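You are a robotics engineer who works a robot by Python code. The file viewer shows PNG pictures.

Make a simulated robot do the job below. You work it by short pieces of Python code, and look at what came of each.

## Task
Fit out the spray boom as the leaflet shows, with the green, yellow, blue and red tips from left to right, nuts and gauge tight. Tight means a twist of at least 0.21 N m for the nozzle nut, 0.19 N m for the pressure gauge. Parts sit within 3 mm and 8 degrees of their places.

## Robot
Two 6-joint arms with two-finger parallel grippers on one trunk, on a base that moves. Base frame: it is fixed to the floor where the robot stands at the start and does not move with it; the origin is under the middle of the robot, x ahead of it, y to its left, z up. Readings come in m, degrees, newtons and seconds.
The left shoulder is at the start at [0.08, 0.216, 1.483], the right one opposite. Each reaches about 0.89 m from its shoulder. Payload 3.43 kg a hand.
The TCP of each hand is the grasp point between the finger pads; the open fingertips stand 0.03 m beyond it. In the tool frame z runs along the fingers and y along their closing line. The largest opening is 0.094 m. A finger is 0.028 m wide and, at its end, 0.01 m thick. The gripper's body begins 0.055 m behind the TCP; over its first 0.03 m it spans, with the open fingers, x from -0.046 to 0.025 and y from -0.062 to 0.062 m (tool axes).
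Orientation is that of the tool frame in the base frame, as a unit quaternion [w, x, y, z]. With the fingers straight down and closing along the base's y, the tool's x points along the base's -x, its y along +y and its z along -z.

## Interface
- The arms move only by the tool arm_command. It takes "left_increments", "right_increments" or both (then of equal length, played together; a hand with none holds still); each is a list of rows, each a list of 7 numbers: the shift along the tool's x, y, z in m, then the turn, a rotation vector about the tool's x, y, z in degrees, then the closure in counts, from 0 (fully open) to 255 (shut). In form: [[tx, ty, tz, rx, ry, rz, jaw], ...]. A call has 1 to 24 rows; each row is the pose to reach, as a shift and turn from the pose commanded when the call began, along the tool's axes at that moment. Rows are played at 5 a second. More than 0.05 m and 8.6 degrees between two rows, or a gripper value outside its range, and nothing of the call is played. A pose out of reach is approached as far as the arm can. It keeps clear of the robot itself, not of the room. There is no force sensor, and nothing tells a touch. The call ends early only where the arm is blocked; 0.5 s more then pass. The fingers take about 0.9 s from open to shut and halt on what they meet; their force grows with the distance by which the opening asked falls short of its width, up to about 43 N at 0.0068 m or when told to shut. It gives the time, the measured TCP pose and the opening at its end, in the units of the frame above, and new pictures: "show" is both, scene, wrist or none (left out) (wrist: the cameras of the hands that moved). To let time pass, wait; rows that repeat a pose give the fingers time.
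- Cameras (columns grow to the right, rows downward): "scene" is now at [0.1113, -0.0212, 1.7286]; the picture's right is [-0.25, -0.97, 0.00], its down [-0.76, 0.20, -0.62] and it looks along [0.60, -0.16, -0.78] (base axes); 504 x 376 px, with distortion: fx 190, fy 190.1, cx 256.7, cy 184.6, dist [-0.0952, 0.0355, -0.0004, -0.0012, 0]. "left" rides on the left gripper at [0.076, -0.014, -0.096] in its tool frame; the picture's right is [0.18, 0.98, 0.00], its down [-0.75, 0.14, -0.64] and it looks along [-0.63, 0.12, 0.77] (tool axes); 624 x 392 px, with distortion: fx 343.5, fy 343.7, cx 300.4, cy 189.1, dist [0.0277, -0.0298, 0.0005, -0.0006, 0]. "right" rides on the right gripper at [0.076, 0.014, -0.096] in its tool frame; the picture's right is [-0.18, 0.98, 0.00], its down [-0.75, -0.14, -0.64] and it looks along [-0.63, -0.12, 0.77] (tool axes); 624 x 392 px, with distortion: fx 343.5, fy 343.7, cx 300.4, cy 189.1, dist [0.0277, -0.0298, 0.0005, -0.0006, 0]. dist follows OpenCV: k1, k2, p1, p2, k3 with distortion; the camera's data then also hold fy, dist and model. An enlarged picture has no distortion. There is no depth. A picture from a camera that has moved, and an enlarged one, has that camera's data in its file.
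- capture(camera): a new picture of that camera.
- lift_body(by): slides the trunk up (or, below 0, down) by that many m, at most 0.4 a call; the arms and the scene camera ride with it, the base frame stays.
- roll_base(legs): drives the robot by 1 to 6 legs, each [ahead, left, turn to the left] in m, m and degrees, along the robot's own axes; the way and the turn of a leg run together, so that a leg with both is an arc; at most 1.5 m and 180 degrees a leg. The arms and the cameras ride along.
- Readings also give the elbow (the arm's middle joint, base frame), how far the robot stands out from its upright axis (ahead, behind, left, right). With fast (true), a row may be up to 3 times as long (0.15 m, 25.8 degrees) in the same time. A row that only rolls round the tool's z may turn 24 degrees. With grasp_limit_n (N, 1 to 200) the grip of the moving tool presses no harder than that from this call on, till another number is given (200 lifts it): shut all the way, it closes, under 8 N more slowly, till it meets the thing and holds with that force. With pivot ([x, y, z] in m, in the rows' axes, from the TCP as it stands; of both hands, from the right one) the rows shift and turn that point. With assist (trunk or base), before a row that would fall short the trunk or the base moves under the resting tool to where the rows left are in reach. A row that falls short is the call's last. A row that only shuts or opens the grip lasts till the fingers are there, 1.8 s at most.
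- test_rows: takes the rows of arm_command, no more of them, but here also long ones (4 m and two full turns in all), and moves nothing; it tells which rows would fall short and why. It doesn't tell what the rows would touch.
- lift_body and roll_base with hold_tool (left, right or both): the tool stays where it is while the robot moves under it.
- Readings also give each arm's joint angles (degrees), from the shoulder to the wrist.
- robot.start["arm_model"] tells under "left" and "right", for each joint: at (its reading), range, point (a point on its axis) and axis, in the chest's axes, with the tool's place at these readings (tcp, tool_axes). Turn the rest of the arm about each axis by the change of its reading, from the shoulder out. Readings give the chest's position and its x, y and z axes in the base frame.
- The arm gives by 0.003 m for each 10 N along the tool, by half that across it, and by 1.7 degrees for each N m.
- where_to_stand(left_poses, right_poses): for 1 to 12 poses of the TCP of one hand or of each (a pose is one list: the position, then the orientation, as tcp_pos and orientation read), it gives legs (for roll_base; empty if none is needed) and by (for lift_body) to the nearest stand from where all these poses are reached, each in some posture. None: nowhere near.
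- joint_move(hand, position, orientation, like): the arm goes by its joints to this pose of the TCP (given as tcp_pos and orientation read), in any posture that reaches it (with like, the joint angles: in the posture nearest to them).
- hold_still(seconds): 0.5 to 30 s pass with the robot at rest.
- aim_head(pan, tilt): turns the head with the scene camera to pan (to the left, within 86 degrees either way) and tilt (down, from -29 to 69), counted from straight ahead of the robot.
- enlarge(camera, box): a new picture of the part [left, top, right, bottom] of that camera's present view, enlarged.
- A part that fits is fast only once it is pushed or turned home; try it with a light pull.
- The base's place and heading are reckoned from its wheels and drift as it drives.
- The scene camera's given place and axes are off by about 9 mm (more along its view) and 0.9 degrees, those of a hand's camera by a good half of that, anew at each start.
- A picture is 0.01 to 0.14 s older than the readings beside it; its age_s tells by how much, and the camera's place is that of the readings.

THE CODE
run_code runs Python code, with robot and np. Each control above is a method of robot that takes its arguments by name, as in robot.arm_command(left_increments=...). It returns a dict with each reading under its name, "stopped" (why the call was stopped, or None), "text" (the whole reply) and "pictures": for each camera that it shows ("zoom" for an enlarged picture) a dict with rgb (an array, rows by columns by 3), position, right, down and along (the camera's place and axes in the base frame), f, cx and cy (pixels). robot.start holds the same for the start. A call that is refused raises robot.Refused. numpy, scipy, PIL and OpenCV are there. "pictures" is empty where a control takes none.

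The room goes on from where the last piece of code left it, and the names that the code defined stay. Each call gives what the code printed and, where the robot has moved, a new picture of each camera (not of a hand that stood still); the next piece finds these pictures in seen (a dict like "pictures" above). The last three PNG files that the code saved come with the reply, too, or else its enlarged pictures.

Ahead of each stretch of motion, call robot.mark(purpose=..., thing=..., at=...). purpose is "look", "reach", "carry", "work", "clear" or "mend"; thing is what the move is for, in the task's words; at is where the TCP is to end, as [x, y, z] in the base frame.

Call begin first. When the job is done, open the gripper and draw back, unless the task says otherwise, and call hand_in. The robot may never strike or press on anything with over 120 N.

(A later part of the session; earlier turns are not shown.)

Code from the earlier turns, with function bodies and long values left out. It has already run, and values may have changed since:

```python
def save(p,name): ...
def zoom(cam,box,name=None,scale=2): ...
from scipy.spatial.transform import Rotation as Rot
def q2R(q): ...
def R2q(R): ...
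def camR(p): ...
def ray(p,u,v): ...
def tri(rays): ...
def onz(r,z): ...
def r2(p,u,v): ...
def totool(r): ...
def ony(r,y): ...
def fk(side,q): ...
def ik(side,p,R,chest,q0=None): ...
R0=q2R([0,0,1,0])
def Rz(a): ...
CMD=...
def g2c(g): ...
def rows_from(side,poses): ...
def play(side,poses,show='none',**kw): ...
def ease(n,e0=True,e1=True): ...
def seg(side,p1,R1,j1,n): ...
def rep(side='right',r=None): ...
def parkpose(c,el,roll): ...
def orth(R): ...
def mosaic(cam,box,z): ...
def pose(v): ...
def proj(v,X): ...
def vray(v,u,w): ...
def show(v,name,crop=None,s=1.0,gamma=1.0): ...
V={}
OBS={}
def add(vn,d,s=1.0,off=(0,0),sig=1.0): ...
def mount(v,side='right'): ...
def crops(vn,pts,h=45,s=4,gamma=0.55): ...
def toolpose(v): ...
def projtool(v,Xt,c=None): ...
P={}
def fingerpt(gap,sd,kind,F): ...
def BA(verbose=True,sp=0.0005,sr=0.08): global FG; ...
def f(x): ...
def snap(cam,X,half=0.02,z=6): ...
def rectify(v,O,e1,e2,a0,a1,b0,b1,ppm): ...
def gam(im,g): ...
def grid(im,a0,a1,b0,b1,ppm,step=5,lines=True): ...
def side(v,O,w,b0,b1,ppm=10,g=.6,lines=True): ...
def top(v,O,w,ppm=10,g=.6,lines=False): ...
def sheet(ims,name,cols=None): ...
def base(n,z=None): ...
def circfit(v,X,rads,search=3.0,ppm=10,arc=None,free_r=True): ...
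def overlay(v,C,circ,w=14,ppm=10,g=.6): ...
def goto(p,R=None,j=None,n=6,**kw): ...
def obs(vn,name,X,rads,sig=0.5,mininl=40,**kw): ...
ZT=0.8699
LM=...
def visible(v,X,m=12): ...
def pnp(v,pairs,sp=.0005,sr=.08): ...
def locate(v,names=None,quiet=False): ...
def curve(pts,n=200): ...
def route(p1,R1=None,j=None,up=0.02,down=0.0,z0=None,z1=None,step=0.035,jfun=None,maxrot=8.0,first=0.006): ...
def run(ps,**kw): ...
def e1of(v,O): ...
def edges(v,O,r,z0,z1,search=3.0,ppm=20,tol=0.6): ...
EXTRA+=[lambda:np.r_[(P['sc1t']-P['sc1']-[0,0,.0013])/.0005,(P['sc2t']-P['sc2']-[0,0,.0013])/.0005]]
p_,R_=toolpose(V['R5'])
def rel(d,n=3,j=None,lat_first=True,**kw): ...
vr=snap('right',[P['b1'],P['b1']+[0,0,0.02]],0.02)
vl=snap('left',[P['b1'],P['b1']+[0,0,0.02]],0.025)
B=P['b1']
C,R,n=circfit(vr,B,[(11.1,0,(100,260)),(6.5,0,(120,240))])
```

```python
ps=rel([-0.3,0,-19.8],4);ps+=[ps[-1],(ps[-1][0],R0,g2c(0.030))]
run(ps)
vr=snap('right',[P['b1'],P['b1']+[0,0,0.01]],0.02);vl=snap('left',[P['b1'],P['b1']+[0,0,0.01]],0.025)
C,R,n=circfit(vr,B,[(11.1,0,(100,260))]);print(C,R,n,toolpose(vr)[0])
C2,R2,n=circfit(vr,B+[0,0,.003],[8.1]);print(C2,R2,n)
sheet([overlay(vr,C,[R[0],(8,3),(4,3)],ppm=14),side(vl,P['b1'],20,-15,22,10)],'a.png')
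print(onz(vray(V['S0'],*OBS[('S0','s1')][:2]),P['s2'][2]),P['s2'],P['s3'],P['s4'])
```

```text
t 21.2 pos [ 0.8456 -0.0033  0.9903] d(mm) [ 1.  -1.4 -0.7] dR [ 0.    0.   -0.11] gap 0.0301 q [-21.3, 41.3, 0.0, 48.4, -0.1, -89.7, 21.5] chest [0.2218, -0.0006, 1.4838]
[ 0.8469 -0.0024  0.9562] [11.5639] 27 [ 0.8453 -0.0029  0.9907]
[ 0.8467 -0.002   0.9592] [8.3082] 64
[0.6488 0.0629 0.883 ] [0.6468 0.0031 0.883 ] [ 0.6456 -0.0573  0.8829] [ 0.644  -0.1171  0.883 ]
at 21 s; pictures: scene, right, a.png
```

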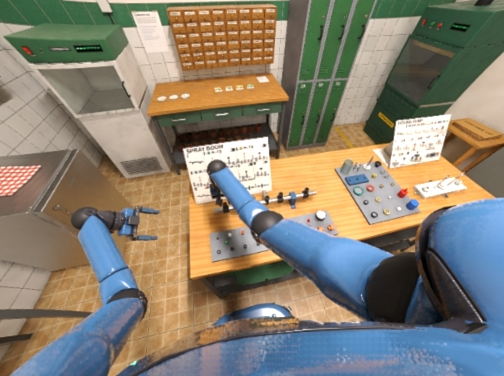

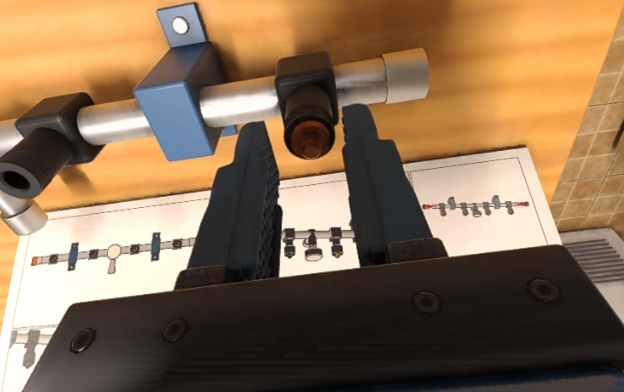

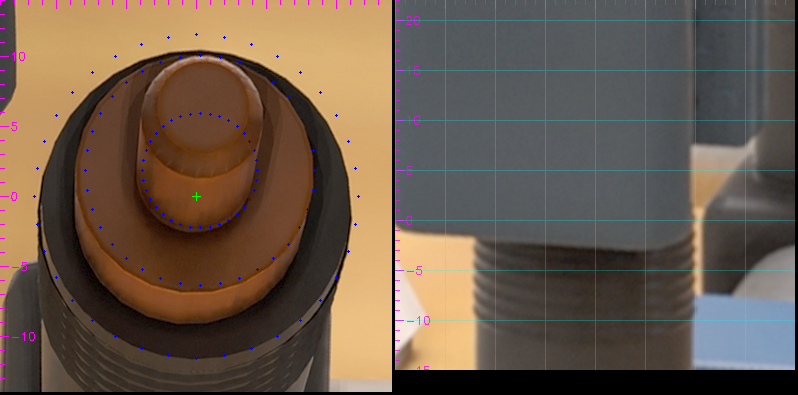

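```python
LM.pop('or1f',None)
LM.update({'b2':[11,6.7],'b3':[11,6.7],'b4':[11,6.7],'sc1t':[4.2],'sc2t':[4.2]})
P['s1f']=np.array([0.6486,0.0630,0.883]);P['s2f']=np.array([0.6470,0.0029,0.883])
OFF=np.array([0.0013,-0.0003,-0.0008])
robot.mark(purpose='reach',thing='seal',at=[0.6486,0.063,0.91])
run(route(P['s1f']+[0,0,0.045],up=0.012,z0=1.02,z1=1.0))
v=V['R6']=mosaic('right',[0,0,450,230],3)
p_,R_=locate(v)
vr=snap('right',P['s1f'],0.012);vr['dev']=v['dev']
C,R,n=circfit(vr,P['s1f'],[8.1,4.5]);print(C,R,n)
C2,R2,n=circfit(v,P['s2f'],[8.1,4.5]);print(C2,R2,n)
sheet([overlay(vr,C,[R[0],R[1]],ppm=14),overlay(v,C2,[R2[0],R2[1]],ppm=14)],'a.png')
```

```text
t 23.5 pos [0.649  0.0624 0.9282] d(mm) [ 1.7 -0.9 -0.6] dR [ 0.    0.   -0.11] gap 0.0301 q [-38.7, 14.4, 0.0, 80.9, -0.1, -95.4, 38.9] chest [0.2218, -0.0006, 1.4838]
used ['s3f'] res [ 0.  -0.1] dev [0.02 0.01 0.02] [ 0.1 -0.4  0. ]
tool [0.6479 0.0636 0.9282] true-cmd [ 0.6  0.3 -0.6] [-0.09  0.03 -0.04]
[0.6487 0.0634 0.883 ] [8.1929 4.5457] 153
[0.6471 0.0032 0.883 ] [8.1303 4.5248] 159
at 24 s; pictures: scene, right, a.png
```

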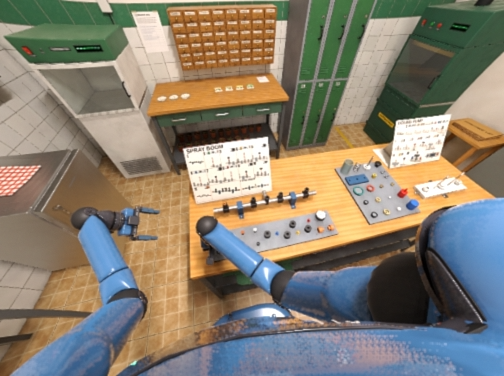

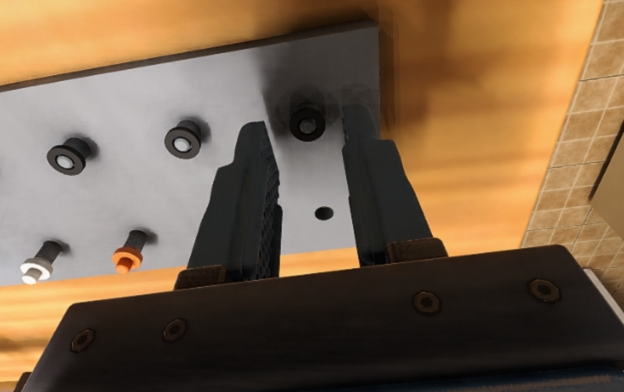

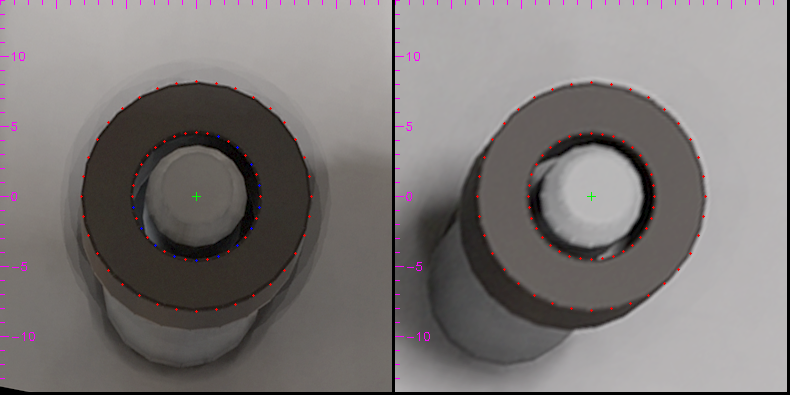

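```python
P['s1f']=C;P['s2f']=C2;LM['s2f']=[8.1,4.5]
def grasp(tcp_true,p_true,n=3,limit=12):
    global OFF
    OFF=p_true-CMD['right'][0]
    ps=rel((np.array(tcp_true)-p_true)*1000,n);ps+=[ps[-1],(ps[-1][0],ps[-1][1],255)]
    return run(ps,grasp_limit_n=limit)
r=grasp(C+[0,0,0.030-0.0035],p_,limit=10)
vg=snap('right',C,0.012);ims=[top(vg,C,14,14)]
if 0.012<r['right_finger_gap']<0.018:
    OFF=np.array([0.0008,0.0,-0.0005])
    robot.mark(purpose='carry',thing='seal',at=[float(x) for x in P['b1']+[0,0,0.033]])
    run(route(P['b1']+[0,0,0.030+0.017],up=0.012,z0=1.0,z1=1.04))
    v=mosaic('right',[0,0,450,230],3);p_,R_=locate(v)
    vr=snap('right',[P['b1'],P['b1']+[0,0,0.02]],0.016);vr['dev']=v['dev'];vl=snap('left',[P['b1'],P['b1']+[0,0,0.02]],0.025)
    ims+=[top(vr,P['b1']+[0,0,.003],16,14),side(vl,P['b1'],20,-12,28,10)]
sheet(ims,'a.png')
```

```text
t 25.9 pos [0.6504 0.062  0.9093] d(mm) [ 2.3 -1.1 -0.8] dR [-0.23  0.11 -0.11] gap 0.016 q [-38.7, 14.8, 0.0, 77.1, -0.1, -92.0, 38.8] chest [0.2217, -0.0006, 1.4838]
t 28.6 pos [ 0.8472 -0.0039  1.0038] d(mm) [ 2.3 -1.8  0.1] dR [-0.23  0.11 -0.11] gap 0.016 q [-21.3, 41.4, 0.0, 50.5, -0.1, -92.1, 21.5] chest [0.2218, -0.0007, 1.4838]
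used ['b2', 'sc1t'] res [-0.2  0.1  0.1 -0. ] dev [-0.01 -0.04  0.  ] [-0.3  0.1 -0.6]
tool [ 0.8466 -0.0019  1.003 ] true-cmd [ 1.7  0.2 -0.8] [-0.24  0.23 -0.13]
at 29 s; pictures: scene, right, a.png
```

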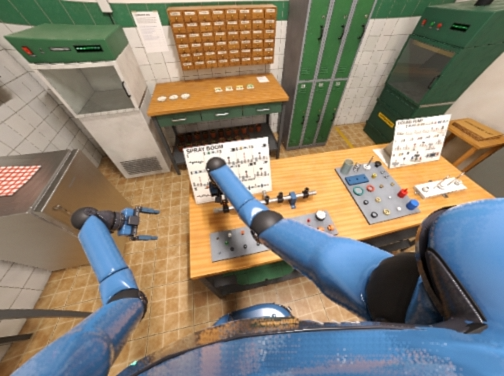

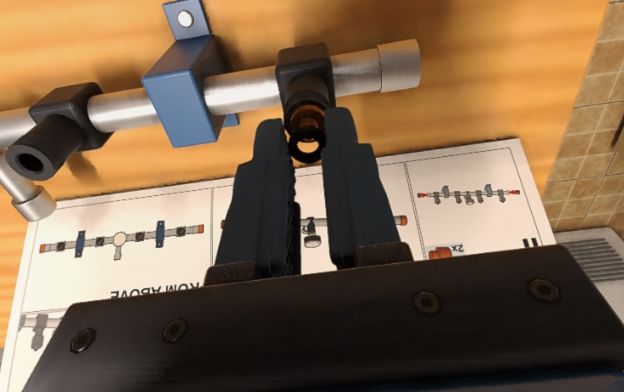

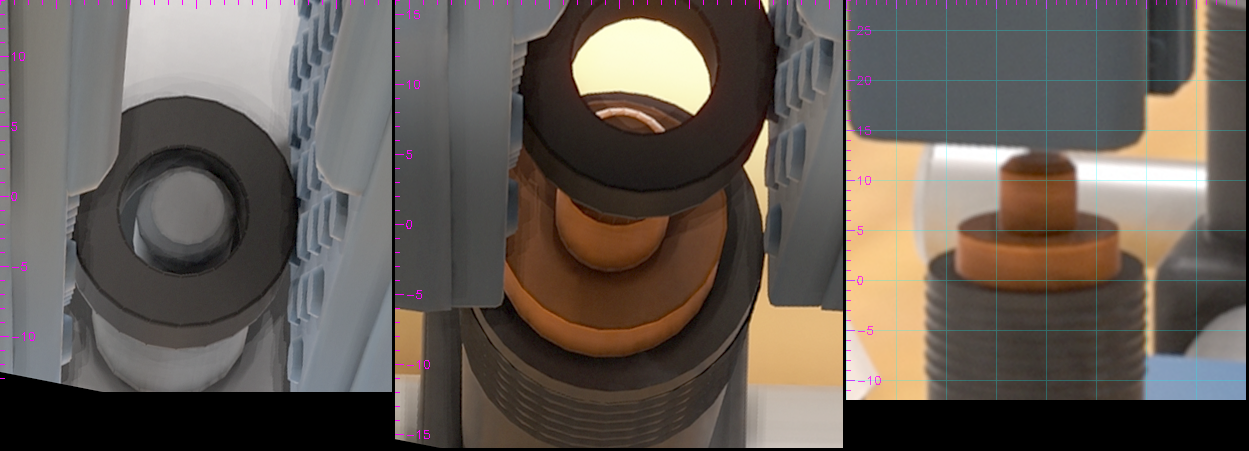

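```python
def intool(v,C): p,R=toolpose(v);return (R.T@(C-p)*1000).round(2)
Xs=p_+R_@[0,0,0.0265]
Cs,Rs,n=circfit(vr,Xs,[8.1,4.5]);print('seal',Cs,Rs,n,intool(vr,Cs))
Xg=toolpose(vg);Cg,Rg,n=circfit(vg,Xg[0]+Xg[1]@[0,0,.0265],[8.1,4.5]);print('seal at grasp',Cg,Rg,n,intool(vg,Cg))
Cf,Rf,n=circfit(vr,B+[0,0,.003],[(8.1,0,(110,280)),(3.85,0,(100,260))],free_r=False);print('flange',Cf,Rf,n)
Cn,Rn,n=circfit(vr,B,[(11.1,0,(120,290))],free_r=False);print('nozzle',Cn,Rn,n)
print('L',edges(vl,B,11,-9,-1),edges(vl,B,8,1.5,4),edges(vl,B,3.85,7,10))
sheet([overlay(vr,Cs,list(Rs),ppm=14),overlay(vr,Cf,[8.1,3.85],ppm=14),overlay(vr,Cn,[11.1],ppm=14)],'a.png')
```

```text
seal [ 0.8465 -0.0022  0.9765] [8.2473 4.5023] 109 [-0.06 -0.19 26.5 ]
seal at grasp [0.6476 0.0643 0.883 ] [8.2622 4.7075] 129 [-0.03 -0.2  26.5 ]
flange [ 0.8462 -0.0016  0.9592] [8.0999 3.8509] 74
nozzle [ 0.8462 -0.002   0.9562] [11.0999] 27
L (np.float64(-1.08), np.float64(10.98)) (np.float64(-1.08), np.float64(8.08)) (np.float64(-0.8), np.float64(3.8))
at 29 s; pictures: a.png
```

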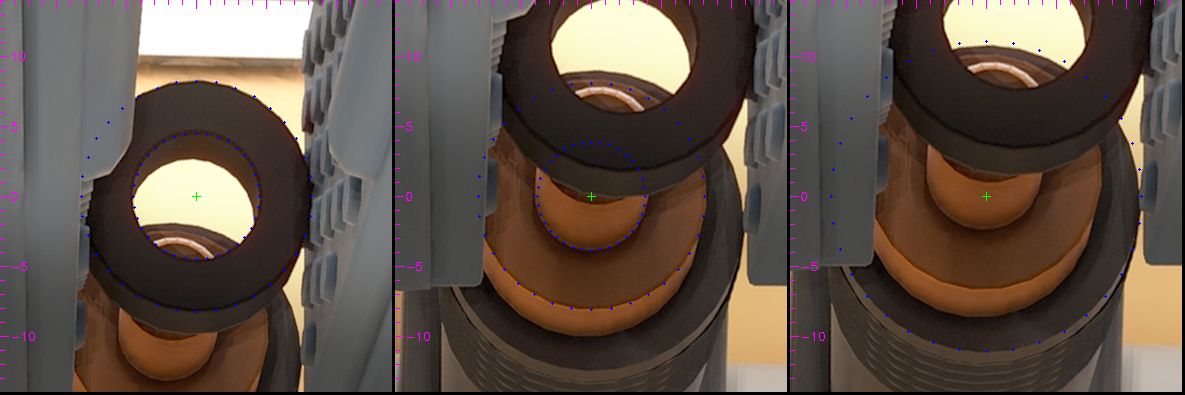

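```python
def place(d,n=4,gap=0.030):
    ps=rel(d,n);ps+=[ps[-1],(ps[-1][0],ps[-1][1],g2c(gap))]
    return run(ps)
place([-0.1,0.5,-13.3],3)
vr=snap('right',[B,B+[0,0,0.01]],0.016)
Cs,Rs,n=circfit(vr,B+[0,0,.006],[8.1,(4.5,0,(90,270))]);print(Cs,Rs,n,toolpose(vr)[0])
sheet([overlay(vr,Cs,list(Rs),ppm=14,w=16)],'a.png')
```

```text
t 30.3 pos [ 0.8455 -0.0012  0.9915] d(mm) [0.7 0.4 1.1] dR [-0.23  0.11 -0.11] gap 0.0295 q [-21.5, 41.6, 0.0, 47.8, -0.1, -89.6, 21.6] chest [0.2217, -0.0006, 1.4838]
[ 0.8462 -0.0021  0.9622] [8.2391 4.0684] 82 [ 0.8456 -0.0013  0.9901]
at 30 s; pictures: scene, right, a.png
```

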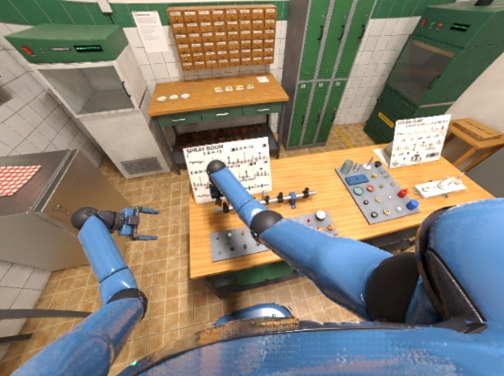

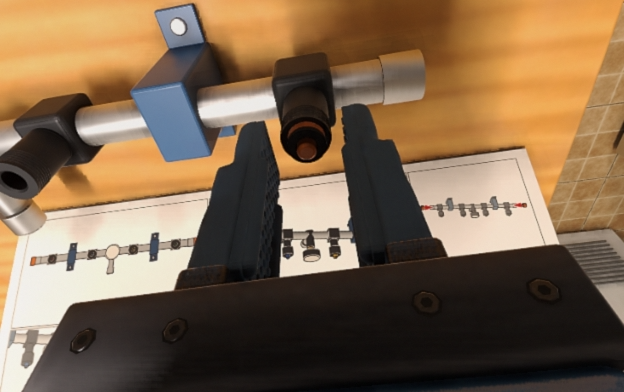

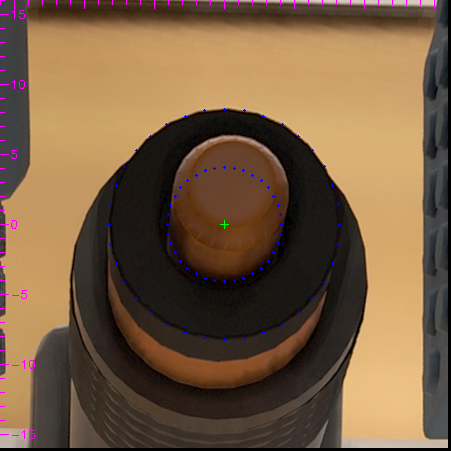

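```python
def hover_look(name,X,rads,h,thing,zt,up=0.012,z0=1.02,z1=1.0,R1=None,j=None,search=3):
    global v,vr,p_,R_
    LM.pop(name,None)
    robot.mark(purpose='reach',thing=thing,at=[float(X[0]),float(X[1]),float(zt)])
    run(route(np.array([X[0],X[1],zt+h]),up=up,z0=z0,z1=z1,R1=R1,j=j))
    v=mosaic('right',[0,0,624,250],3);p_,R_=locate(v)
    vr=snap('right',X,max(0.012,rads[0]/1000+0.004));vr['dev']=v['dev']
    C,R,n=circfit(vr,X,rads,search=search);print(name,C,R,n,'vs map',((C-X)*1e3).round(1))
    return C,R,n
def carry_look(thing,B,ztcp,zend,up=0.012,z0=1.0,z1=1.04,R1=None,hh=0.03):
    global v,vr,vl,p_,R_,OFF
    OFF=np.array([0.0012,0.0,-0.0006])
    robot.mark(purpose='carry',thing=thing,at=[float(B[0]),float(B[1]),float(zend)])
    run(route([B[0],B[1],ztcp],up=up,z0=z0,z1=z1,R1=R1))
    look_boom(B,hh)
def look_boom(B,hh=0.03,half=0.016):
    global v,vr,vl,p_,R_
    v=mosaic('right',[0,0,624,250],3);p_,R_=locate(v)
    vr=snap('right',[B,B+[0,0,hh]],half);vr['dev']=v['dev'];vl=snap('left',[B,B+[0,0,hh]],0.025)
OFF=np.array([0.0013,-0.0003,-0.0008])
zt=ZT+0.0045+0.03
C,R,n=hover_look('green',P['green'],[2.0],0.024,'green tip',zt)
ims=[overlay(vr,C,[2,(5.5,-3),(8,-13)],ppm=14)]
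if n>60 and np.linalg.norm(C-P['green'])<0.002:
    r=grasp([C[0],C[1],zt],p_,limit=12)
    if 0.008<r['right_finger_gap']<0.013:
        carry_look('green tip',B,B[2]+0.006+0.0345+0.011,B[2]+0.0405)
        ims+=[top(vr,B+[0,0,.006],16,14),side(vl,B,20,-12,35,10)]
sheet(ims,'a.png')
```

```text
t 32.6 pos [0.6837 0.0226 0.928 ] d(mm) [ 0.4 -0.5 -1.2] dR [-0.23  0.11 -0.11] gap 0.0295 q [-32.0, 15.4, 0.0, 79.6, -0.1, -95.2, 32.1] chest [0.2216, -0.0006, 1.4838]
used ['or2f', 'wh2f', 's3f', 's2f'] res [-0.6 -1.3  0.1 -0.6 -0.5  2.3  1.1  0. ] dev [ 0.1  -0.03  0.11] [-0.1 -0.2  0.9]
tool [0.6836 0.0236 0.9283] true-cmd [ 0.3  0.6 -0.9] [-0.13  0.32 -0.1 ]
green [0.6848 0.0232 0.8857] [2.1657] 90 vs map [0.3 0.4 0. ]
t 35.3 pos [0.6851 0.0227 0.906 ] d(mm) [0.5 0.1 0.7] dR [0.11 0.11 0.  ] gap 0.0109 q [-31.7, 15.8, 0.0, 74.9, 0.1, -90.7, 31.8] chest [0.2214, -0.0007, 1.4838]
t 37.8 pos [ 0.845  -0.0033  1.0079] d(mm) [ 0.5 -1.2 -0.4] dR [0.11 0.11 0.  ] gap 0.0109 q [-21.2, 40.9, 0.0, 52.3, 0.1, -93.3, 21.4] chest [0.2218, -0.0006, 1.4838]
used ['b2', 'sc1t'] res [ 0.2 -0.1 -0.4 -0.1] dev [ 0.09 -0.02 -0.02] [-0.2 -1.3  0.1]
tool [ 0.8454 -0.0022  1.0081] true-cmd [ 1.  -0.1 -0.2] [ 0.09  0.2  -0.11]
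at 38 s; pictures: scene, right, a.png
```

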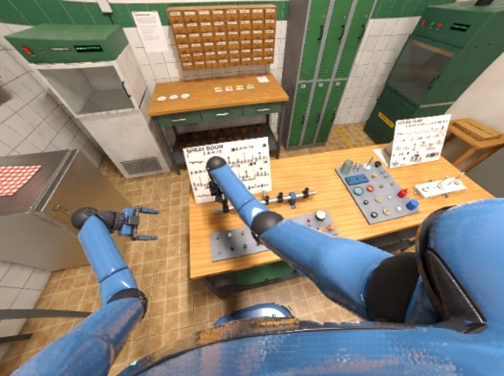

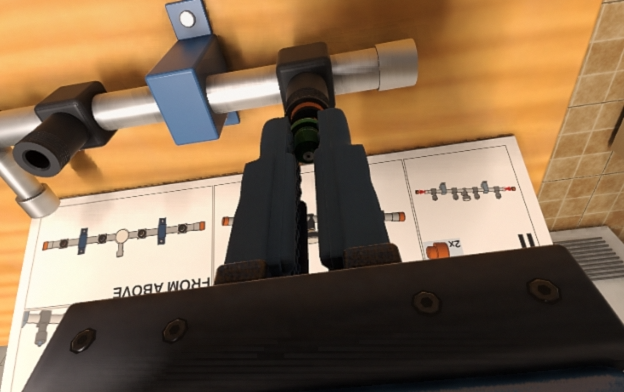

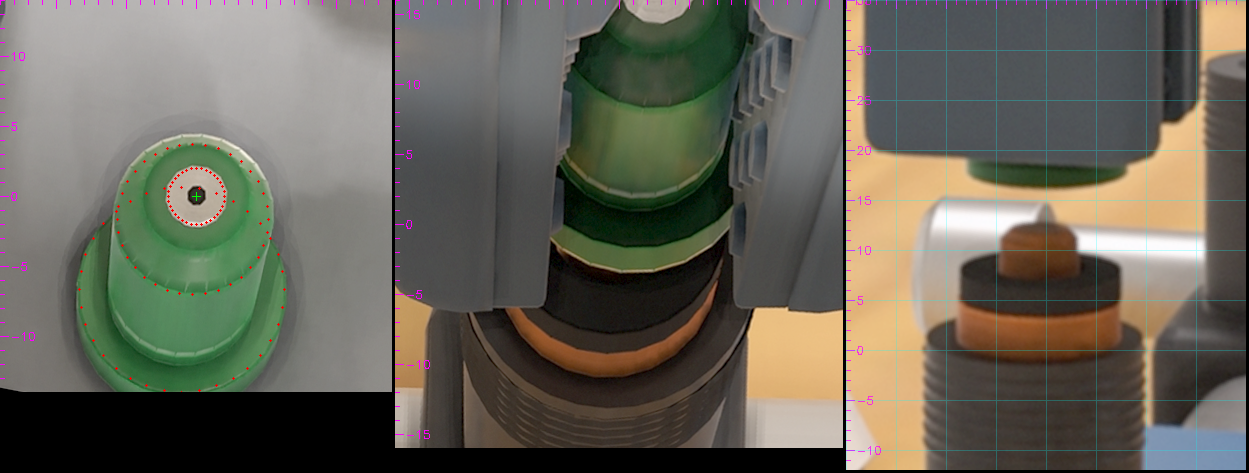

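```python
Ct,Rt_,n=circfit(vr,p_+R_@[0,0,0.0186],[2.0],search=2);print('top',Ct,Rt_,n,intool(vr,Ct))
Cf,Rf,n=circfit(vr,p_+R_@[0,0,0.0315],[(8.1,0,(150,230)),(5.6,0,(130,240))],free_r=False,search=2);print('flange',Cf,n,intool(vr,Cf))
Cs,Rs,n=circfit(vr,B+[0,0,.003],[(8.1,0,(120,260)),(8.1,-3,(120,260)),(11.1,-3,(130,270))],free_r=False,search=2);print('stack',Cs,n)
print('L',edges(vl,B,11,-9,-1),edges(vl,B,8,1.5,4),edges(vl,B,3.85,10,11),edges(vl,B,8,17.8,18.4))
sheet([overlay(vr,Ct,[2],ppm=14),overlay(vr,Cf,[8.1,5.6],ppm=14),overlay(vr,Cs,[8.1,(8.1,-3),(11.1,-3)],ppm=14)],'a.png')
```

```text
top [ 0.8446 -0.0021  0.9895] [2.1443] 79 [ 0.74  0.06 18.6 ]
flange [ 0.8444 -0.0021  0.9766] 20 [ 0.89  0.05 31.5 ]
stack [ 0.8456 -0.0017  0.9592] 56
L (np.float64(-1.23), np.float64(11.03)) (np.float64(-0.98), np.float64(8.08)) (np.float64(-0.75), np.float64(3.8)) (np.float64(0.1), np.float64(7.95))
at 38 s; pictures: a.png
```

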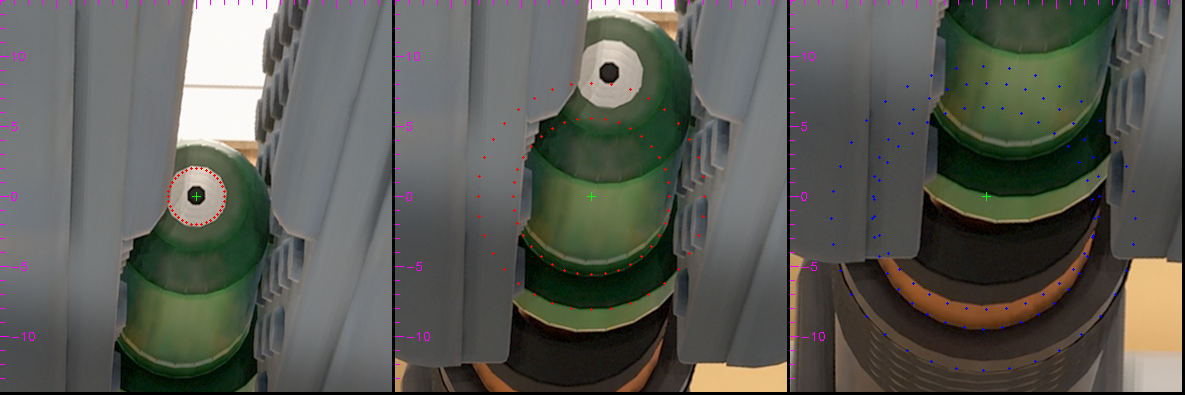

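```python
place([0.9,0.4,-10.1],3)
vr=snap('right',[B,B+[0,0,0.02]],0.016)
p_,R_=toolpose(vr)
Ct,Rt_,n=circfit(vr,B+[0,0,.0225],[2.0],search=3);print(Ct,n,p_)
Cs,Rs,n=circfit(vr,B+[0,0,.0035],[(8.1,0,(120,260)),(8.1,-3.5,(120,260)),(11.1,-3.5,(130,270))],free_r=False,search=2);print('stack',Cs,n)
sheet([overlay(vr,Cs,[8.1,(8.1,3),(8.1,6),(2,19)],ppm=14,w=19)],'a.png')
for k in ('nutA','nutB','nutC','nutD','blue','yellow','red','gauge'): print(k,P[k])
for yaw in (0,60,120,150,170):
    print(yaw,ik('right',[0.6774,-0.1702,0.905],Rz(yaw)@R0,np.array([0.2217,-0.0006,1.4838]))[0].round(0),ik('right',[0.8457,-0.002,1.0],Rz(yaw)@R0,np.array([0.2217,-0.0006,1.4838]))[0].round(0))
```

```text
t 39.2 pos [ 0.8467 -0.0027  0.9986] d(mm) [ 1.3 -1.   0.4] dR [ 0.11  0.11 -0.11] gap 0.0298 q [-21.3, 41.5, 0.0, 49.4, 0.1, -91.0, 21.5] chest [0.2218, -0.0006, 1.4838]
[ 0.8464 -0.0011  0.9787] 90 [ 0.8461 -0.0009  0.9987]
stack [ 0.8459 -0.0015  0.9597] 64
nutA [ 0.6774 -0.1701  0.8919]
nutB [ 0.6523 -0.2607  0.8919]
nutC [ 0.6981 -0.3045  0.8919]
nutD [ 0.6571 -0.3688  0.892 ]
blue [ 0.6742 -0.2179  0.8857]
yellow [ 0.654  -0.3171  0.8857]
red [ 0.7014 -0.3931  0.8857]
gauge [ 0.7036 -0.4549  0.9035]
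0 [ -7.   4.   0.  90.   0. -94.   7.] [-21.  41.   0.  50.   0. -91.  21.]
60 [ -7.   4.   0.  90.   0. -94. -53.] [-21.  41.   0.  50.   0. -91. -39.]
120 [  -7.    4.    0.   90.    0.  -94. -113.] [-21.  41.   0.  50.   0. -91. -99.]
150 [  -7.    4.    0.   90.    0.  -94. -143.] [ -21.   41.    0.   50.    0.  -91. -129.]
170 [  -7.    4.    0.   90.    0.  -94. -163.] [ -21.   41.    0.   50.    0.  -91. -149.]
at 39 s; pictures: scene, right, a.png
```

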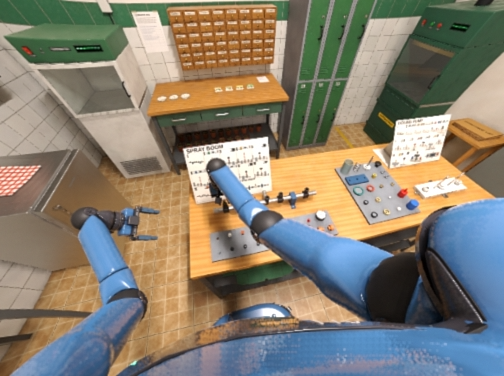

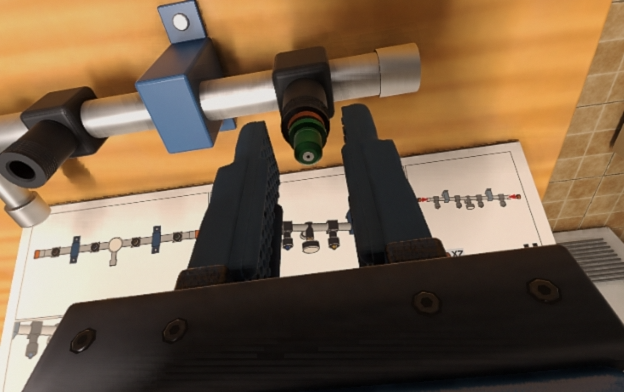

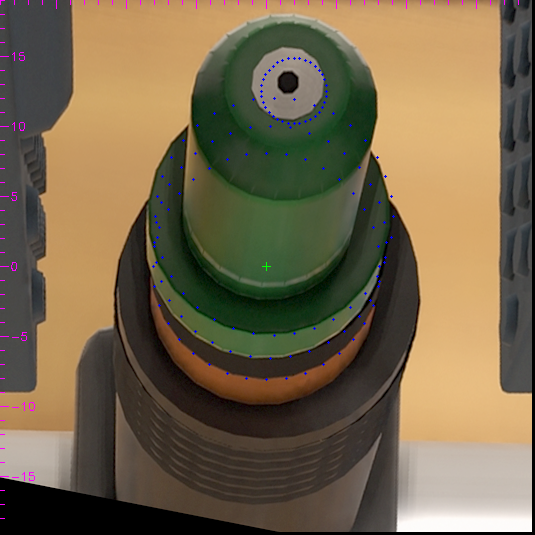

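```python
LM.update({'nutB':[6.15],'nutC':[6.15],'nutD':[6.15]})
OFF=np.array([0.0010,0.0,-0.0006])
zt=ZT+0.005+0.03
C,R,n=hover_look('nutA',P['nutA'],[6.15,15.7],0.032,'nozzle nut',zt,up=0.014,z0=1.04,z1=1.0,R1=Rz(85)@R0,j=g2c(0.048))
V['R7']=v
vr=snap('right',P['nutA'],0.022);vr['dev']=v['dev']
C,R,n=circfit(vr,P['nutA'],[6.15,15.7]);print(C,R,n,(C-P['nutA'])*1e3)
sheet([overlay(vr,C,list(R),ppm=10,w=22)],'a.png')
```

```text
t 42.6 pos [ 0.6771 -0.1702  0.938 ] d(mm) [ 0.7 -0.1  0.5] dR [ 0.    0.   -0.27] gap 0.0475 q [-6.7, 3.6, 0.0, 96.5, 0.1, -100.1, -78.0] chest [0.2217, -0.0007, 1.4838]
used ['blue', 'wh2f'] res [-0.6  0.2  0.7 -0.5] dev [ 0.07  0.02 -0.11] [-0.8 -1.2  1. ]
tool [ 0.6783 -0.1715  0.9367] true-cmd [ 2.  -1.4 -0.8] [-0.05  0.07 -0.09]
nutA [ 0.6775 -0.1702  0.8919] [ 6.3153 15.8128] 104 vs map [ 0.1 -0.   0. ]
[ 0.6775 -0.1702  0.8919] [ 6.3284 15.8372] 111 [ 0.0874 -0.01    0.    ]
at 43 s; pictures: scene, right, a.png
```

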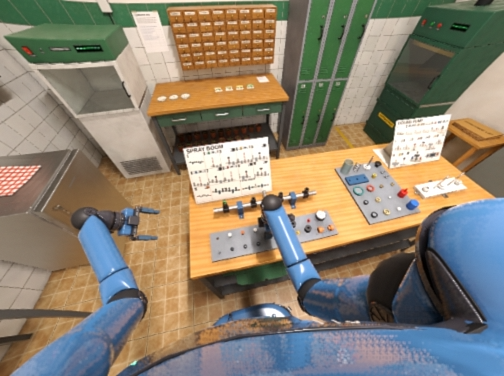

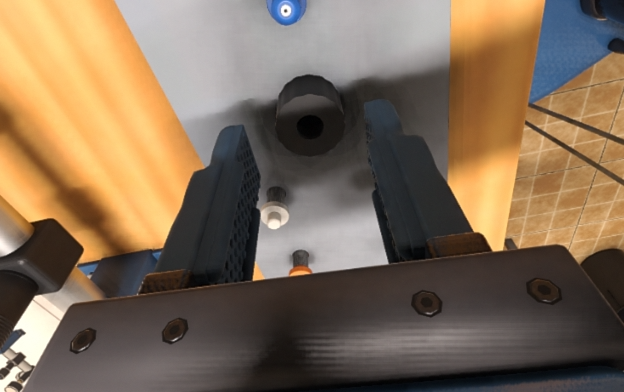

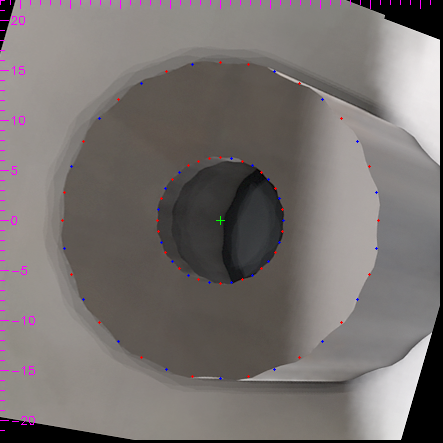

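```python
V['R7']['dev']=np.zeros(6)
V['R7']['dev']=vr['dev']
for vn,ns in dict(R7=['nutA'],R2=['nutA'],R1=['nutA','nutB','nutC','nutD'],R0=['nutC']).items():
    for n_ in ns: obs(vn,n_,P[n_],[6.3,15.8],search=2)
obs('R7','blue',P['blue'],[2.0],search=2);obs('R7','wh2f',P['wh2f'],[8.1],search=2)
for n_ in ('s1f','s2f','s3f','wh1f','or2f'): obs('R6',n_,P[n_],LM.get(n_,[8.1,4.5]),search=2)
for n_ in ('green','wh1f','or2f'): obs('R4',n_,P[n_],[2.0] if n_=='green' else [8.1],search=2)
EXTRA+=[lambda:[(P[k][2]-P['s3f'][2])/.0002 for k in ('s1f','s2f','s4f')],lambda:(P['s2f'][:2]-P['s2'][:2])/.0004]
# the TCP readings are a second, independent measure of each right view's place
def tcpres():
    return np.concatenate([(toolpose(V[k])[0]-np.array(V[k]['read']['right_tcp_pos']))/0.0008 for k in V if k[0]=='R'])
EXTRA.append(tcpres)
BA(1)
for k in sorted(V):
    if k[0]=='R': p,R=toolpose(V[k]);print(k,p,((p-np.array(V[k]['read']['right_tcp_pos']))*1e3).round(1))
print(P['nutA'],P['b1'],P['cFL'],CMD['right'][0])
```

```text
R7 nutA [ 0.6775 -0.1702  0.8919] [ 6.29 15.87] 108
R2 nutA [ 0.6776 -0.1703  0.8919] [ 6.24 15.89] 135
R1 nutA [ 0.6775 -0.1703  0.8919] [ 6.29 15.82] 106
R1 nutB [ 0.6524 -0.2608  0.8919] [ 6.29 15.89] 104
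R1 nutC [ 0.6983 -0.3046  0.8919] [ 6.24 15.88] 123
R1 nutD [ 0.6572 -0.3689  0.892 ] [ 6.25 15.87] 134
R0 nutC [ 0.6982 -0.3045  0.8919] [ 6.29 15.83] 103
R7 blue [ 0.6741 -0.2179  0.8857] [1.95] 90
R7 wh2f [ 0.7122 -0.1193  0.8895] [8.2] 66
R6 s1f [0.6487 0.0634 0.883 ] [8.19 4.63] 146
R6 s2f [0.6471 0.0032 0.883 ] [8.12 4.53] 161
R6 s3f [ 0.6456 -0.0573  0.8828] [8.14 4.51] 163
Traceback (most recent call last):
  File "code39", line 6, in <module>
    for n_ in ('s1f','s2f','s3f','wh1f','or2f'): obs('R6',n_,P[n_],LM.get(n_,[8.1,4.5]),search=2)
                                                 ~~~^^^^^^^^^^^^^^^^^^^^^^^^^^^^^^^^^^^^^^^^^^^^^
  File "code22", line 2, in obs
    C,R,n=circfit(V[vn],X,rads,**kw)
          ~~~~~~~^^^^^^^^^^^^^^^^^^^
  File "code21", line 31, in circfit
    pts=np.array(pts);ii=pts[:,0].astype(int);R0_=np.array([r[0] for r in rr],float)
                         ~~~^^^^^
IndexError: too many indices for array: array is 1-dimensional, but 2 were indexed
at 43 s; pictures: none, as the robot has not moved
```

```python
for n_ in ('green','wh1f','or2f'): obs('R4',n_,P[n_],[2.0] if n_=='green' else [8.1],search=2)
EXTRA+=[lambda:[(P[k][2]-P['s3f'][2])/.0002 for k in ('s1f','s2f','s4f')],lambda:(P['s2f'][:2]-P['s2'][:2])/.0004]
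def tcpres():
    return np.concatenate([(toolpose(V[k])[0]-np.array(V[k]['read']['right_tcp_pos']))/0.0008 for k in V if k[0]=='R'])
EXTRA.append(tcpres)
BA(1)
for k in sorted(V):
    if k[0]=='R': p,R=toolpose(V[k]);print(k,p,((p-np.array(V[k]['read']['right_tcp_pos']))*1e3).round(1))
print(P['nutA'],P['b1'],P['cFL'],CMD['right'][0])
```

```text
R4 green [0.6847 0.0225 0.8857] [1.95] 90
R4 wh1f [0.7152 0.0007 0.8895] [8.17] 78
R4 or2f [ 0.7137 -0.0593  0.8895] [8.16] 69
cost 46.52840053750668 507
right [ 0.64 -0.14  0.36] [-3.1 -0.1  0.9] +- [0.19 0.08 0.05] [0.2 0.5 0.6]
left [-0.02 -0.06  0.2 ] [ 2.1  1.1 -0.7] +- [0.11 0.12 0.22] [1.1 1.2 1.3]
scene [-0.04  0.09 -0.74] [3.8 1.6 5.5] +- [0.29 0.19 0.11] [3.2 4.5 1.6]
FG [13.608   0.7637 29.9982 13.9203  4.0979 29.7567]
L0 [-0.   -0.    0.01] [ 0.  0. -0.] rms 1.21 [('or1f', array([1.3, 5. ]))]
R0 [-0.05  0.01  0.04] [0.3 0.5 0.1] rms 0.24 []
R1 [0.06 0.01 0.  ] [ 0.3 -0.1 -0.6] rms 0.28 []
R2 [-0.01 -0.    0.  ] [-0.   0.1 -0.3] rms 0.33 []
R3 [-0.07 -0.03 -0.  ] [-0.   0.7 -0.5] rms 0.14 []
R4 [ 0.05  0.06 -0.01] [ 0.2 -0.8  0.2] rms 0.12 []
R5 [-0.   -0.06  0.02] [-0.5  0.2 -0.2] rms 0.15 []
R6 [-0.   -0.03 -0.  ] [-0.4  0.1  0.1] rms 0.03 []
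R7 [ 0.03  0.02 -0.05] [-0.2 -0.3  0.5] rms 0.15 []
S0 [ 0.    0.   -0.02] [ 0.  -0.   0.1] rms 0.54 []
S2 [-0.   -0.    0.02] [-0.  0. -0.] rms 0.37 []
R0 [ 0.7077 -0.4115  1.0002] [-0.2 -0.4  0.3]
R1 [ 0.6759 -0.2595  0.9877] [-0.3  0.7 -0.3]
R2 [ 0.6762 -0.0699  0.9849] [-0.4  0.6 -0.6]
R3 [0.7161 0.06   0.9428] [ 0.4  0.7 -0.3]
R4 [0.7173 0.0602 0.9214] [-0.3 -0.4 -0.6]
R5 [ 0.845  -0.0031  1.0287] [ 0.8 -0.9 -0.3]
R6 [0.6482 0.063  0.9285] [-0.8  0.6  0.3]
R7 [ 0.6779 -0.171   0.9376] [ 0.8 -0.8 -0.4]
[ 0.677  -0.1701  0.8935] [ 0.845  -0.0022  0.9573] [0.7505 0.0942 0.8713] [ 0.6764 -0.1701  0.9375]
at 43 s; pictures: none, as the robot has not moved
```

```python
ZT=P['cFL'][2];B=P['b1']
p_,R_=toolpose(V['R7'])
r=grasp([P['nutA'][0],P['nutA'][1],ZT+0.035],p_,n=4,limit=20)
if 0.028<r['right_finger_gap']<0.034:
    carry_look('nozzle nut',B,B[2]+0.0225+0.035+0.006,B[2]+0.03,up=0.025,z0=1.03,z1=1.06,R1=Rz(170)@R0,hh=0.05)
    Cn,Rn,n=circfit(vr,p_+R_@[0,0,0.013],[6.3,15.85]);print('nut',Cn,Rn,n,intool(vr,Cn))
    sheet([overlay(vr,Cn,list(Rn),w=20),top(vr,B,20,10),side(vl,B,22,-12,45,9)],'a.png')
```

```text
t 45.2 pos [ 0.6768 -0.1685  0.9055] d(mm) [ 1.4  0.8 -0.6] dR [-0.08  0.08 -0.27] gap 0.0301 q [-7.0, 3.6, 0.0, 91.0, 0.1, -94.7, -77.7] chest [0.2217, -0.0007, 1.4838]
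t 48.7 pos [ 0.8458 -0.0015  1.0218] d(mm) [2.  0.7 0.4] dR [-0.11  0.01 -0.33] gap 0.0301 q [-21.4, 40.8, 0.0, 54.8, 0.0, -95.7, -148.2] chest [0.2217, -0.0008, 1.4838]
used ['or2f', 'wh2f', 's4f'] res [ 0.5  0.1 -0.7 -1.1  0.4  1.4] dev [-0.05  0.23 -0.  ] [ 0.5  0.1 -0.3]
tool [ 0.8452 -0.0015  1.0217] true-cmd [1.4 0.7 0.2] [-0.17  0.16 -0.18]
nut [ 0.8452 -0.0015  1.0087] [ 6.3915 15.948 ] 108 [ 0.02 -0.09 13.  ]
at 49 s; pictures: scene, right, a.png
```

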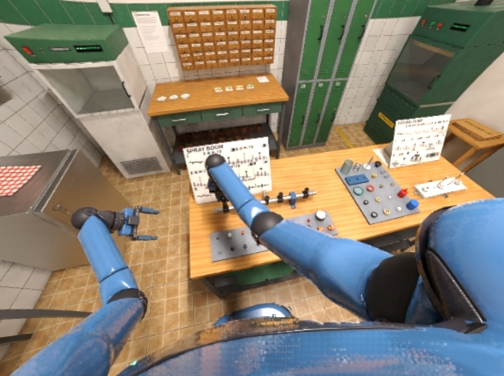

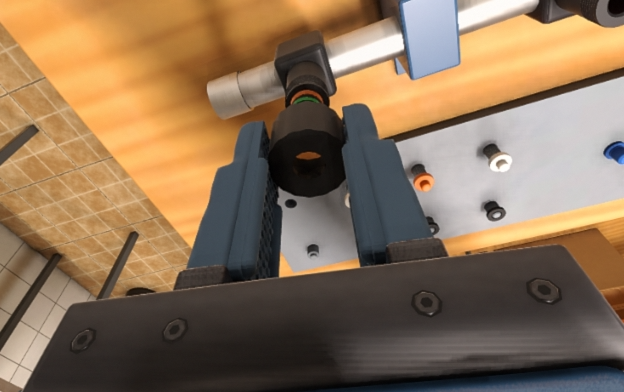

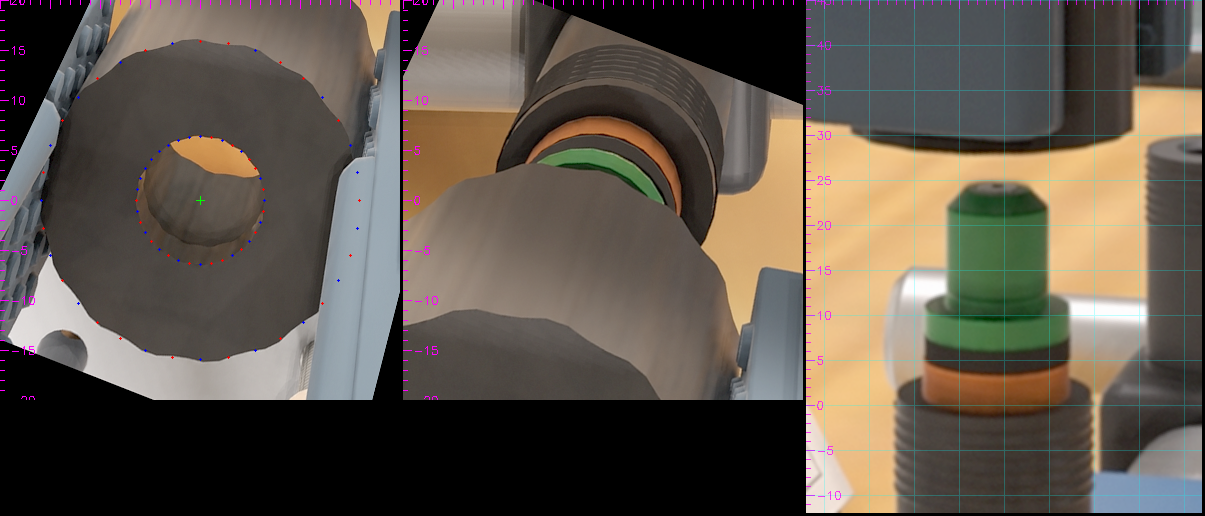

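```python
V['R8']=v
Cb,Rb,n=circfit(vr,B,[(11.1,0,(-85,85)),(8.1,0,(-50,50)),(8.1,3.5,(-50,50))],free_r=False,search=2);print('nozzle',Cb,n)
OBS[('R8','b1')]=(*proj(v,Cb),0.6)
for n_ in ('or2f','wh2f','s4f','blue'): obs('R8',n_,P[n_],LM[n_],search=3,sig=.7)
print('L',edges(vl,B,11,-9,-1),edges(vl,B,5.5,13,20),edges(vl,B,15.8,29.8,30.6))
BA(1)
for k in sorted(V):
    if k[0]=='R': p,R=toolpose(V[k]);print(k,p,((p-np.array(V[k]['read']['right_tcp_pos']))*1e3).round(1))
vr['dev']=v['dev'];p_,R_=toolpose(v);B=P['b1'];ZT=P['cFL'][2]
Cn,Rn,n=circfit(vr,p_+R_@[0,0,0.013],[6.3,15.85]);print('nut',Cn,Rn,n,intool(vr,Cn),'B',B,'ZT',ZT,P['nutB'])
sheet([overlay(vr,B,[11.1,8.1,(8.1,3.5)],w=16,ppm=14)],'a.png')
```

```text
nozzle [ 0.8454 -0.0021  0.9573] 49
R8 or2f [ 0.7131 -0.059   0.891 ] [8.17] 65
R8 wh2f [ 0.7114 -0.1192  0.8909] [8.19] 76
R8 s4f [ 0.644  -0.1172  0.8843] [8.08 4.5 ] 147
R8 blue [ 0.6722 -0.2152  0.8872] [1.88] 33
L (np.float64(-1.18), np.float64(10.98)) (np.float64(-0.78), np.float64(5.58)) (np.float64(-1.7), np.float64(15.2))
cost 50.19934045377552 524
right [ 0.61 -0.08  0.37] [-3.2 -0.2  1. ] +- [0.12 0.07 0.04] [0.2 0.4 0.5]
left [-0.01 -0.07  0.13] [ 2.4  0.8 -1.1] +- [0.11 0.11 0.18] [1.  1.1 1.3]
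scene [-0.03  0.05 -0.73] [4.3 1.9 5.3] +- [0.28 0.19 0.1 ] [3.1 4.4 1.6]
FG [13.5991  0.7352 29.9953 13.8468  4.1069 29.8804]
L0 [-0. -0.  0.] [ 0.  0. -0.] rms 1.24 [('or1f', array([1.2, 5.3]))]
R0 [-0.05  0.01  0.04] [0.3 0.5 0.1] rms 0.24 []
R1 [ 0.07 -0.01  0.  ] [ 0.4 -0.1 -0.5] rms 0.27 []
R2 [-0.02 -0.02 -0.  ] [ 0.   0.1 -0.2] rms 0.34 []
R3 [-0.07 -0.02 -0.  ] [ 0.1  0.7 -0.6] rms 0.17 []
R4 [ 0.05  0.07 -0.01] [ 0.3 -0.8  0.1] rms 0.11 []
R5 [ 0.   -0.05  0.02] [-0.4  0.2 -0.1] rms 0.21 []
R6 [ 0.   -0.03  0.  ] [-0.3 -0.   0.1] rms 0.03 []
R7 [ 0.03  0.01 -0.06] [-0.3 -0.3  0.6] rms 0.17 []
R8 [-0.01  0.12 -0.01] [ 0.8  0.1 -0.4] rms 0.15 []
S0 [ 0.    0.   -0.02] [ 0.  -0.   0.1] rms 0.55 []
S2 [-0.   -0.    0.02] [-0.  0. -0.] rms 0.37 []
R0 [ 0.7077 -0.4115  1.0002] [-0.2 -0.4  0.3]
R1 [ 0.6759 -0.2595  0.9877] [-0.3  0.7 -0.3]
R2 [ 0.6762 -0.0698  0.9848] [-0.4  0.7 -0.7]
R3 [0.716  0.0601 0.9429] [ 0.3  0.8 -0.2]
R4 [0.7173 0.0603 0.9215] [-0.3 -0.3 -0.5]
R5 [ 0.8451 -0.0029  1.0287] [ 0.9 -0.7 -0.3]
R6 [0.6482 0.0631 0.9284] [-0.8  0.7  0.2]
R7 [ 0.678  -0.171   0.9376] [ 0.9 -0.8 -0.4]
R8 [ 0.8453 -0.0016  1.0217] [-0.5 -0.1 -0.1]
nut [ 0.8454 -0.0015  1.0087] [ 6.3852 15.9363] 104 [ 0.03 -0.1  13.  ] B [ 0.8453 -0.0021  0.9569] ZT 0.8709874973948567 [ 0.6519 -0.2604  0.8933]
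at 49 s; pictures: a.png
```

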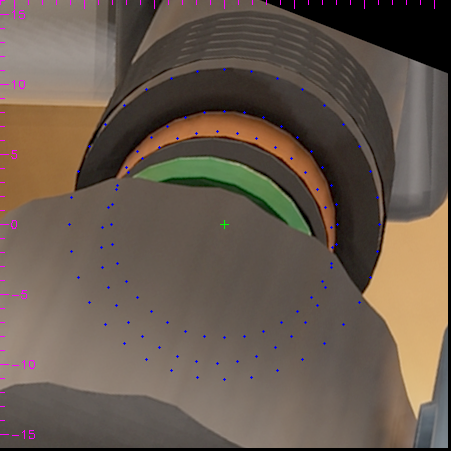

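```python
robot.mark(purpose='carry',thing='nozzle nut',at=[float(B[0]),float(B[1]),0.99])
run(rel([-0.1,-0.5,-31.5],6))
def nutlook(hh=0.015):
    look_boom(B,hh,0.024)
    Cn,Rn,n=circfit(vr,p_+R_@[0,0,0.013],[6.3,15.85]);print('nut',Cn,Rn,n,intool(vr,Cn))
    return [overlay(vr,Cn,list(Rn),w=20),side(vl,B,22,-18,26,9)]
sheet(nutlook(),'a.png')
```

```text
t 50.2 pos [ 0.8448 -0.0031  0.9913] d(mm) [ 1.1 -0.4  1.4] dR [0.01 0.11 0.02] gap 0.0301 q [-21.3, 41.3, 0.0, 48.4, 0.0, -89.7, -148.6] chest [0.2217, -0.0005, 1.4838]
used ['or2f', 'wh2f', 's4f'] res [-0.3  0.1 -0.3 -0.5  0.8  0.5] dev [-0.05  0.06 -0.01] [-0.   0.1 -0.3]
tool [ 0.8453 -0.0029  0.9912] true-cmd [ 1.7 -0.1  1.3] [-0.06  0.11  0.04]
nut [ 0.8454 -0.0028  0.9782] [ 6.3585 15.9672] 111 [ 0.02 -0.11 13.  ]
at 50 s; pictures: scene, right, a.png
```

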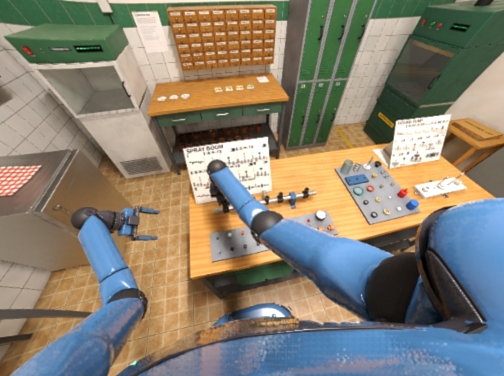

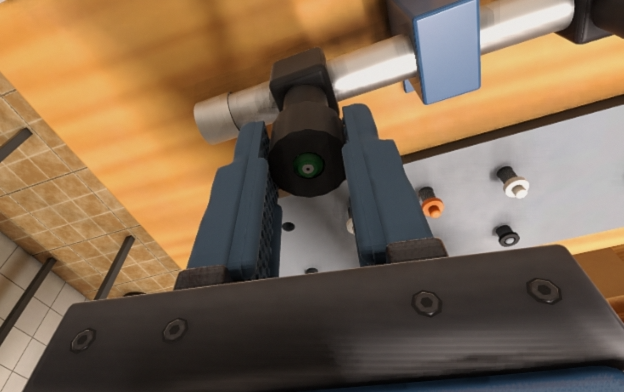

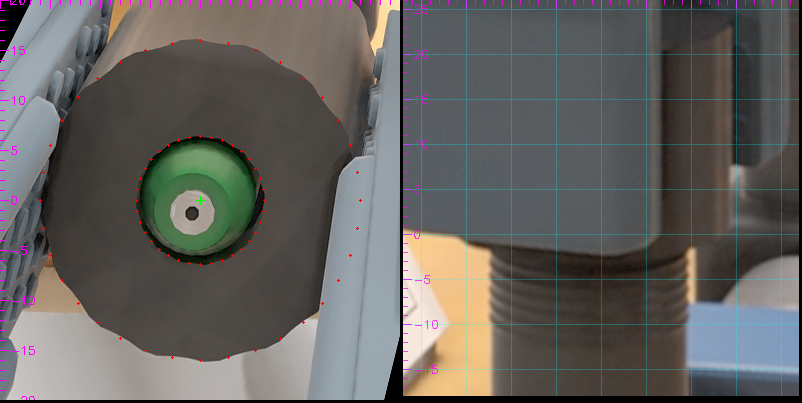

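```python
def yaw_now(): 
    return YAW[0]
YAW=[170.0]
def turn_rows(y1,dz=0.0,dxy=(0,0),maxstep=22.0,j=None,e0=True,e1=True):
    p0,R,j0=CMD['right'];y0=YAW[0];j=j0 if j is None else j
    n=max(2,int(np.ceil(abs(y1-y0)/maxstep))+1)
    w=np.ones(n);
    if e0: w[0]=.5
    if e1: w[-1]=.5
    s=np.cumsum(w)/w.sum()
    return [(p0+np.array([dxy[0],dxy[1],dz])/1000*k,Rz(y0+(y1-y0)*k)@R0,j) for k in s]
def turn(y1,dz=0.0,pre=[],post=[],**kw):
    ps=turn_rows(y1,dz,**kw)
    r=run(pre+ps+post);YAW[0]=y1;return r
robot.mark(purpose='work',thing='nozzle nut',at=[float(B[0]),float(B[1]),0.985])
run(rel([0,0.5,-1.5],2))
look_boom(B,0.015,0.024)
try: turn(5,dz=-0.7)
except robot.Refused as e:
    print('refused',e); turn(5)
def tipheight(zt=0.013):
    Cn,Rn,n=circfit(vr,p_+R_@[0,0,zt],[6.3,15.85])
    o,_=pose(vr)
    Ct,Rt_,k=circfit(vr,B+[0,0,.0228],[2.1],search=2.5)
    d=(Ct-o)/(Ct-o)[2];h=d[:2]/np.linalg.norm(d[:2])
    dz=((Cn-Ct)[:2]@h)/np.linalg.norm(d[:2])  # move along the ray till over the nut's centre
    Q=Ct+d*dz
    print('nut',Cn,Rn.round(2),n,'in tool',intool(vr,Cn),'| tip dot',Ct,k,'tip over nut top %.2f'%((Q[2]-Cn[2])*1e3),'sideways %.2f'%(np.linalg.norm((Q-Cn)[:2])*1e3))
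    return Cn,Rn
tipheight()
look_boom(B,0.015,0.024);Cn,Rn=tipheight()
sheet([overlay(vr,Cn,list(Rn),w=20),side(vl,B,22,-18,26,9)],'a.png')
```

```text
t 51.0 pos [ 0.8454 -0.0034  0.9891] d(mm) [ 1.7 -1.2  0.7] dR [0.01 0.11 0.02] gap 0.0301 q [-21.3, 41.5, 0.0, 47.7, 0.0, -89.3, -148.6] chest [0.2217, -0.0006, 1.4838]
used ['wh2f'] res [ 0.1 -0.1] dev [ 0.03  0.03 -0.02] [ 0.2 -0.2 -0.1]
tool [ 0.8449 -0.003   0.9886] true-cmd [ 1.3 -0.8  0.2] [-0.08 -0.01 -0.  ]
t 53.1 pos [ 0.8463 -0.004   0.9873] d(mm) [ 2.6 -1.8 -0.4] dR [0.11 0.12 0.04] gap 0.0301 q [-21.3, 41.4, 0.0, 47.7, 0.1, -89.0, 16.4] chest [0.2224, 0.0001, 1.4827]
nut [ 0.8449 -0.0029  0.9756] [ 6.44 15.94] 84 in tool [-0.07 -0.11 13.  ] | tip dot [ 0.8449 -0.0027  0.9797] 90 tip over nut top 4.25 sideways 0.19
used ['sc1t'] res [-0.   0.2] dev [-0.06 -0.   -0.02] [-0.1  1.   0.2]
tool [ 0.8467 -0.0025  0.9872] true-cmd [ 3.1 -0.2 -0.5] [0.02 0.03 0.05]
nut [ 0.8468 -0.0025  0.9742] [ 6.33 15.94] 85 in tool [-0.04 -0.03 13.  ] | tip dot [ 0.8467 -0.0028  0.9797] 90 tip over nut top 5.40 sideways 0.35
at 53 s; pictures: scene, right, a.png
```

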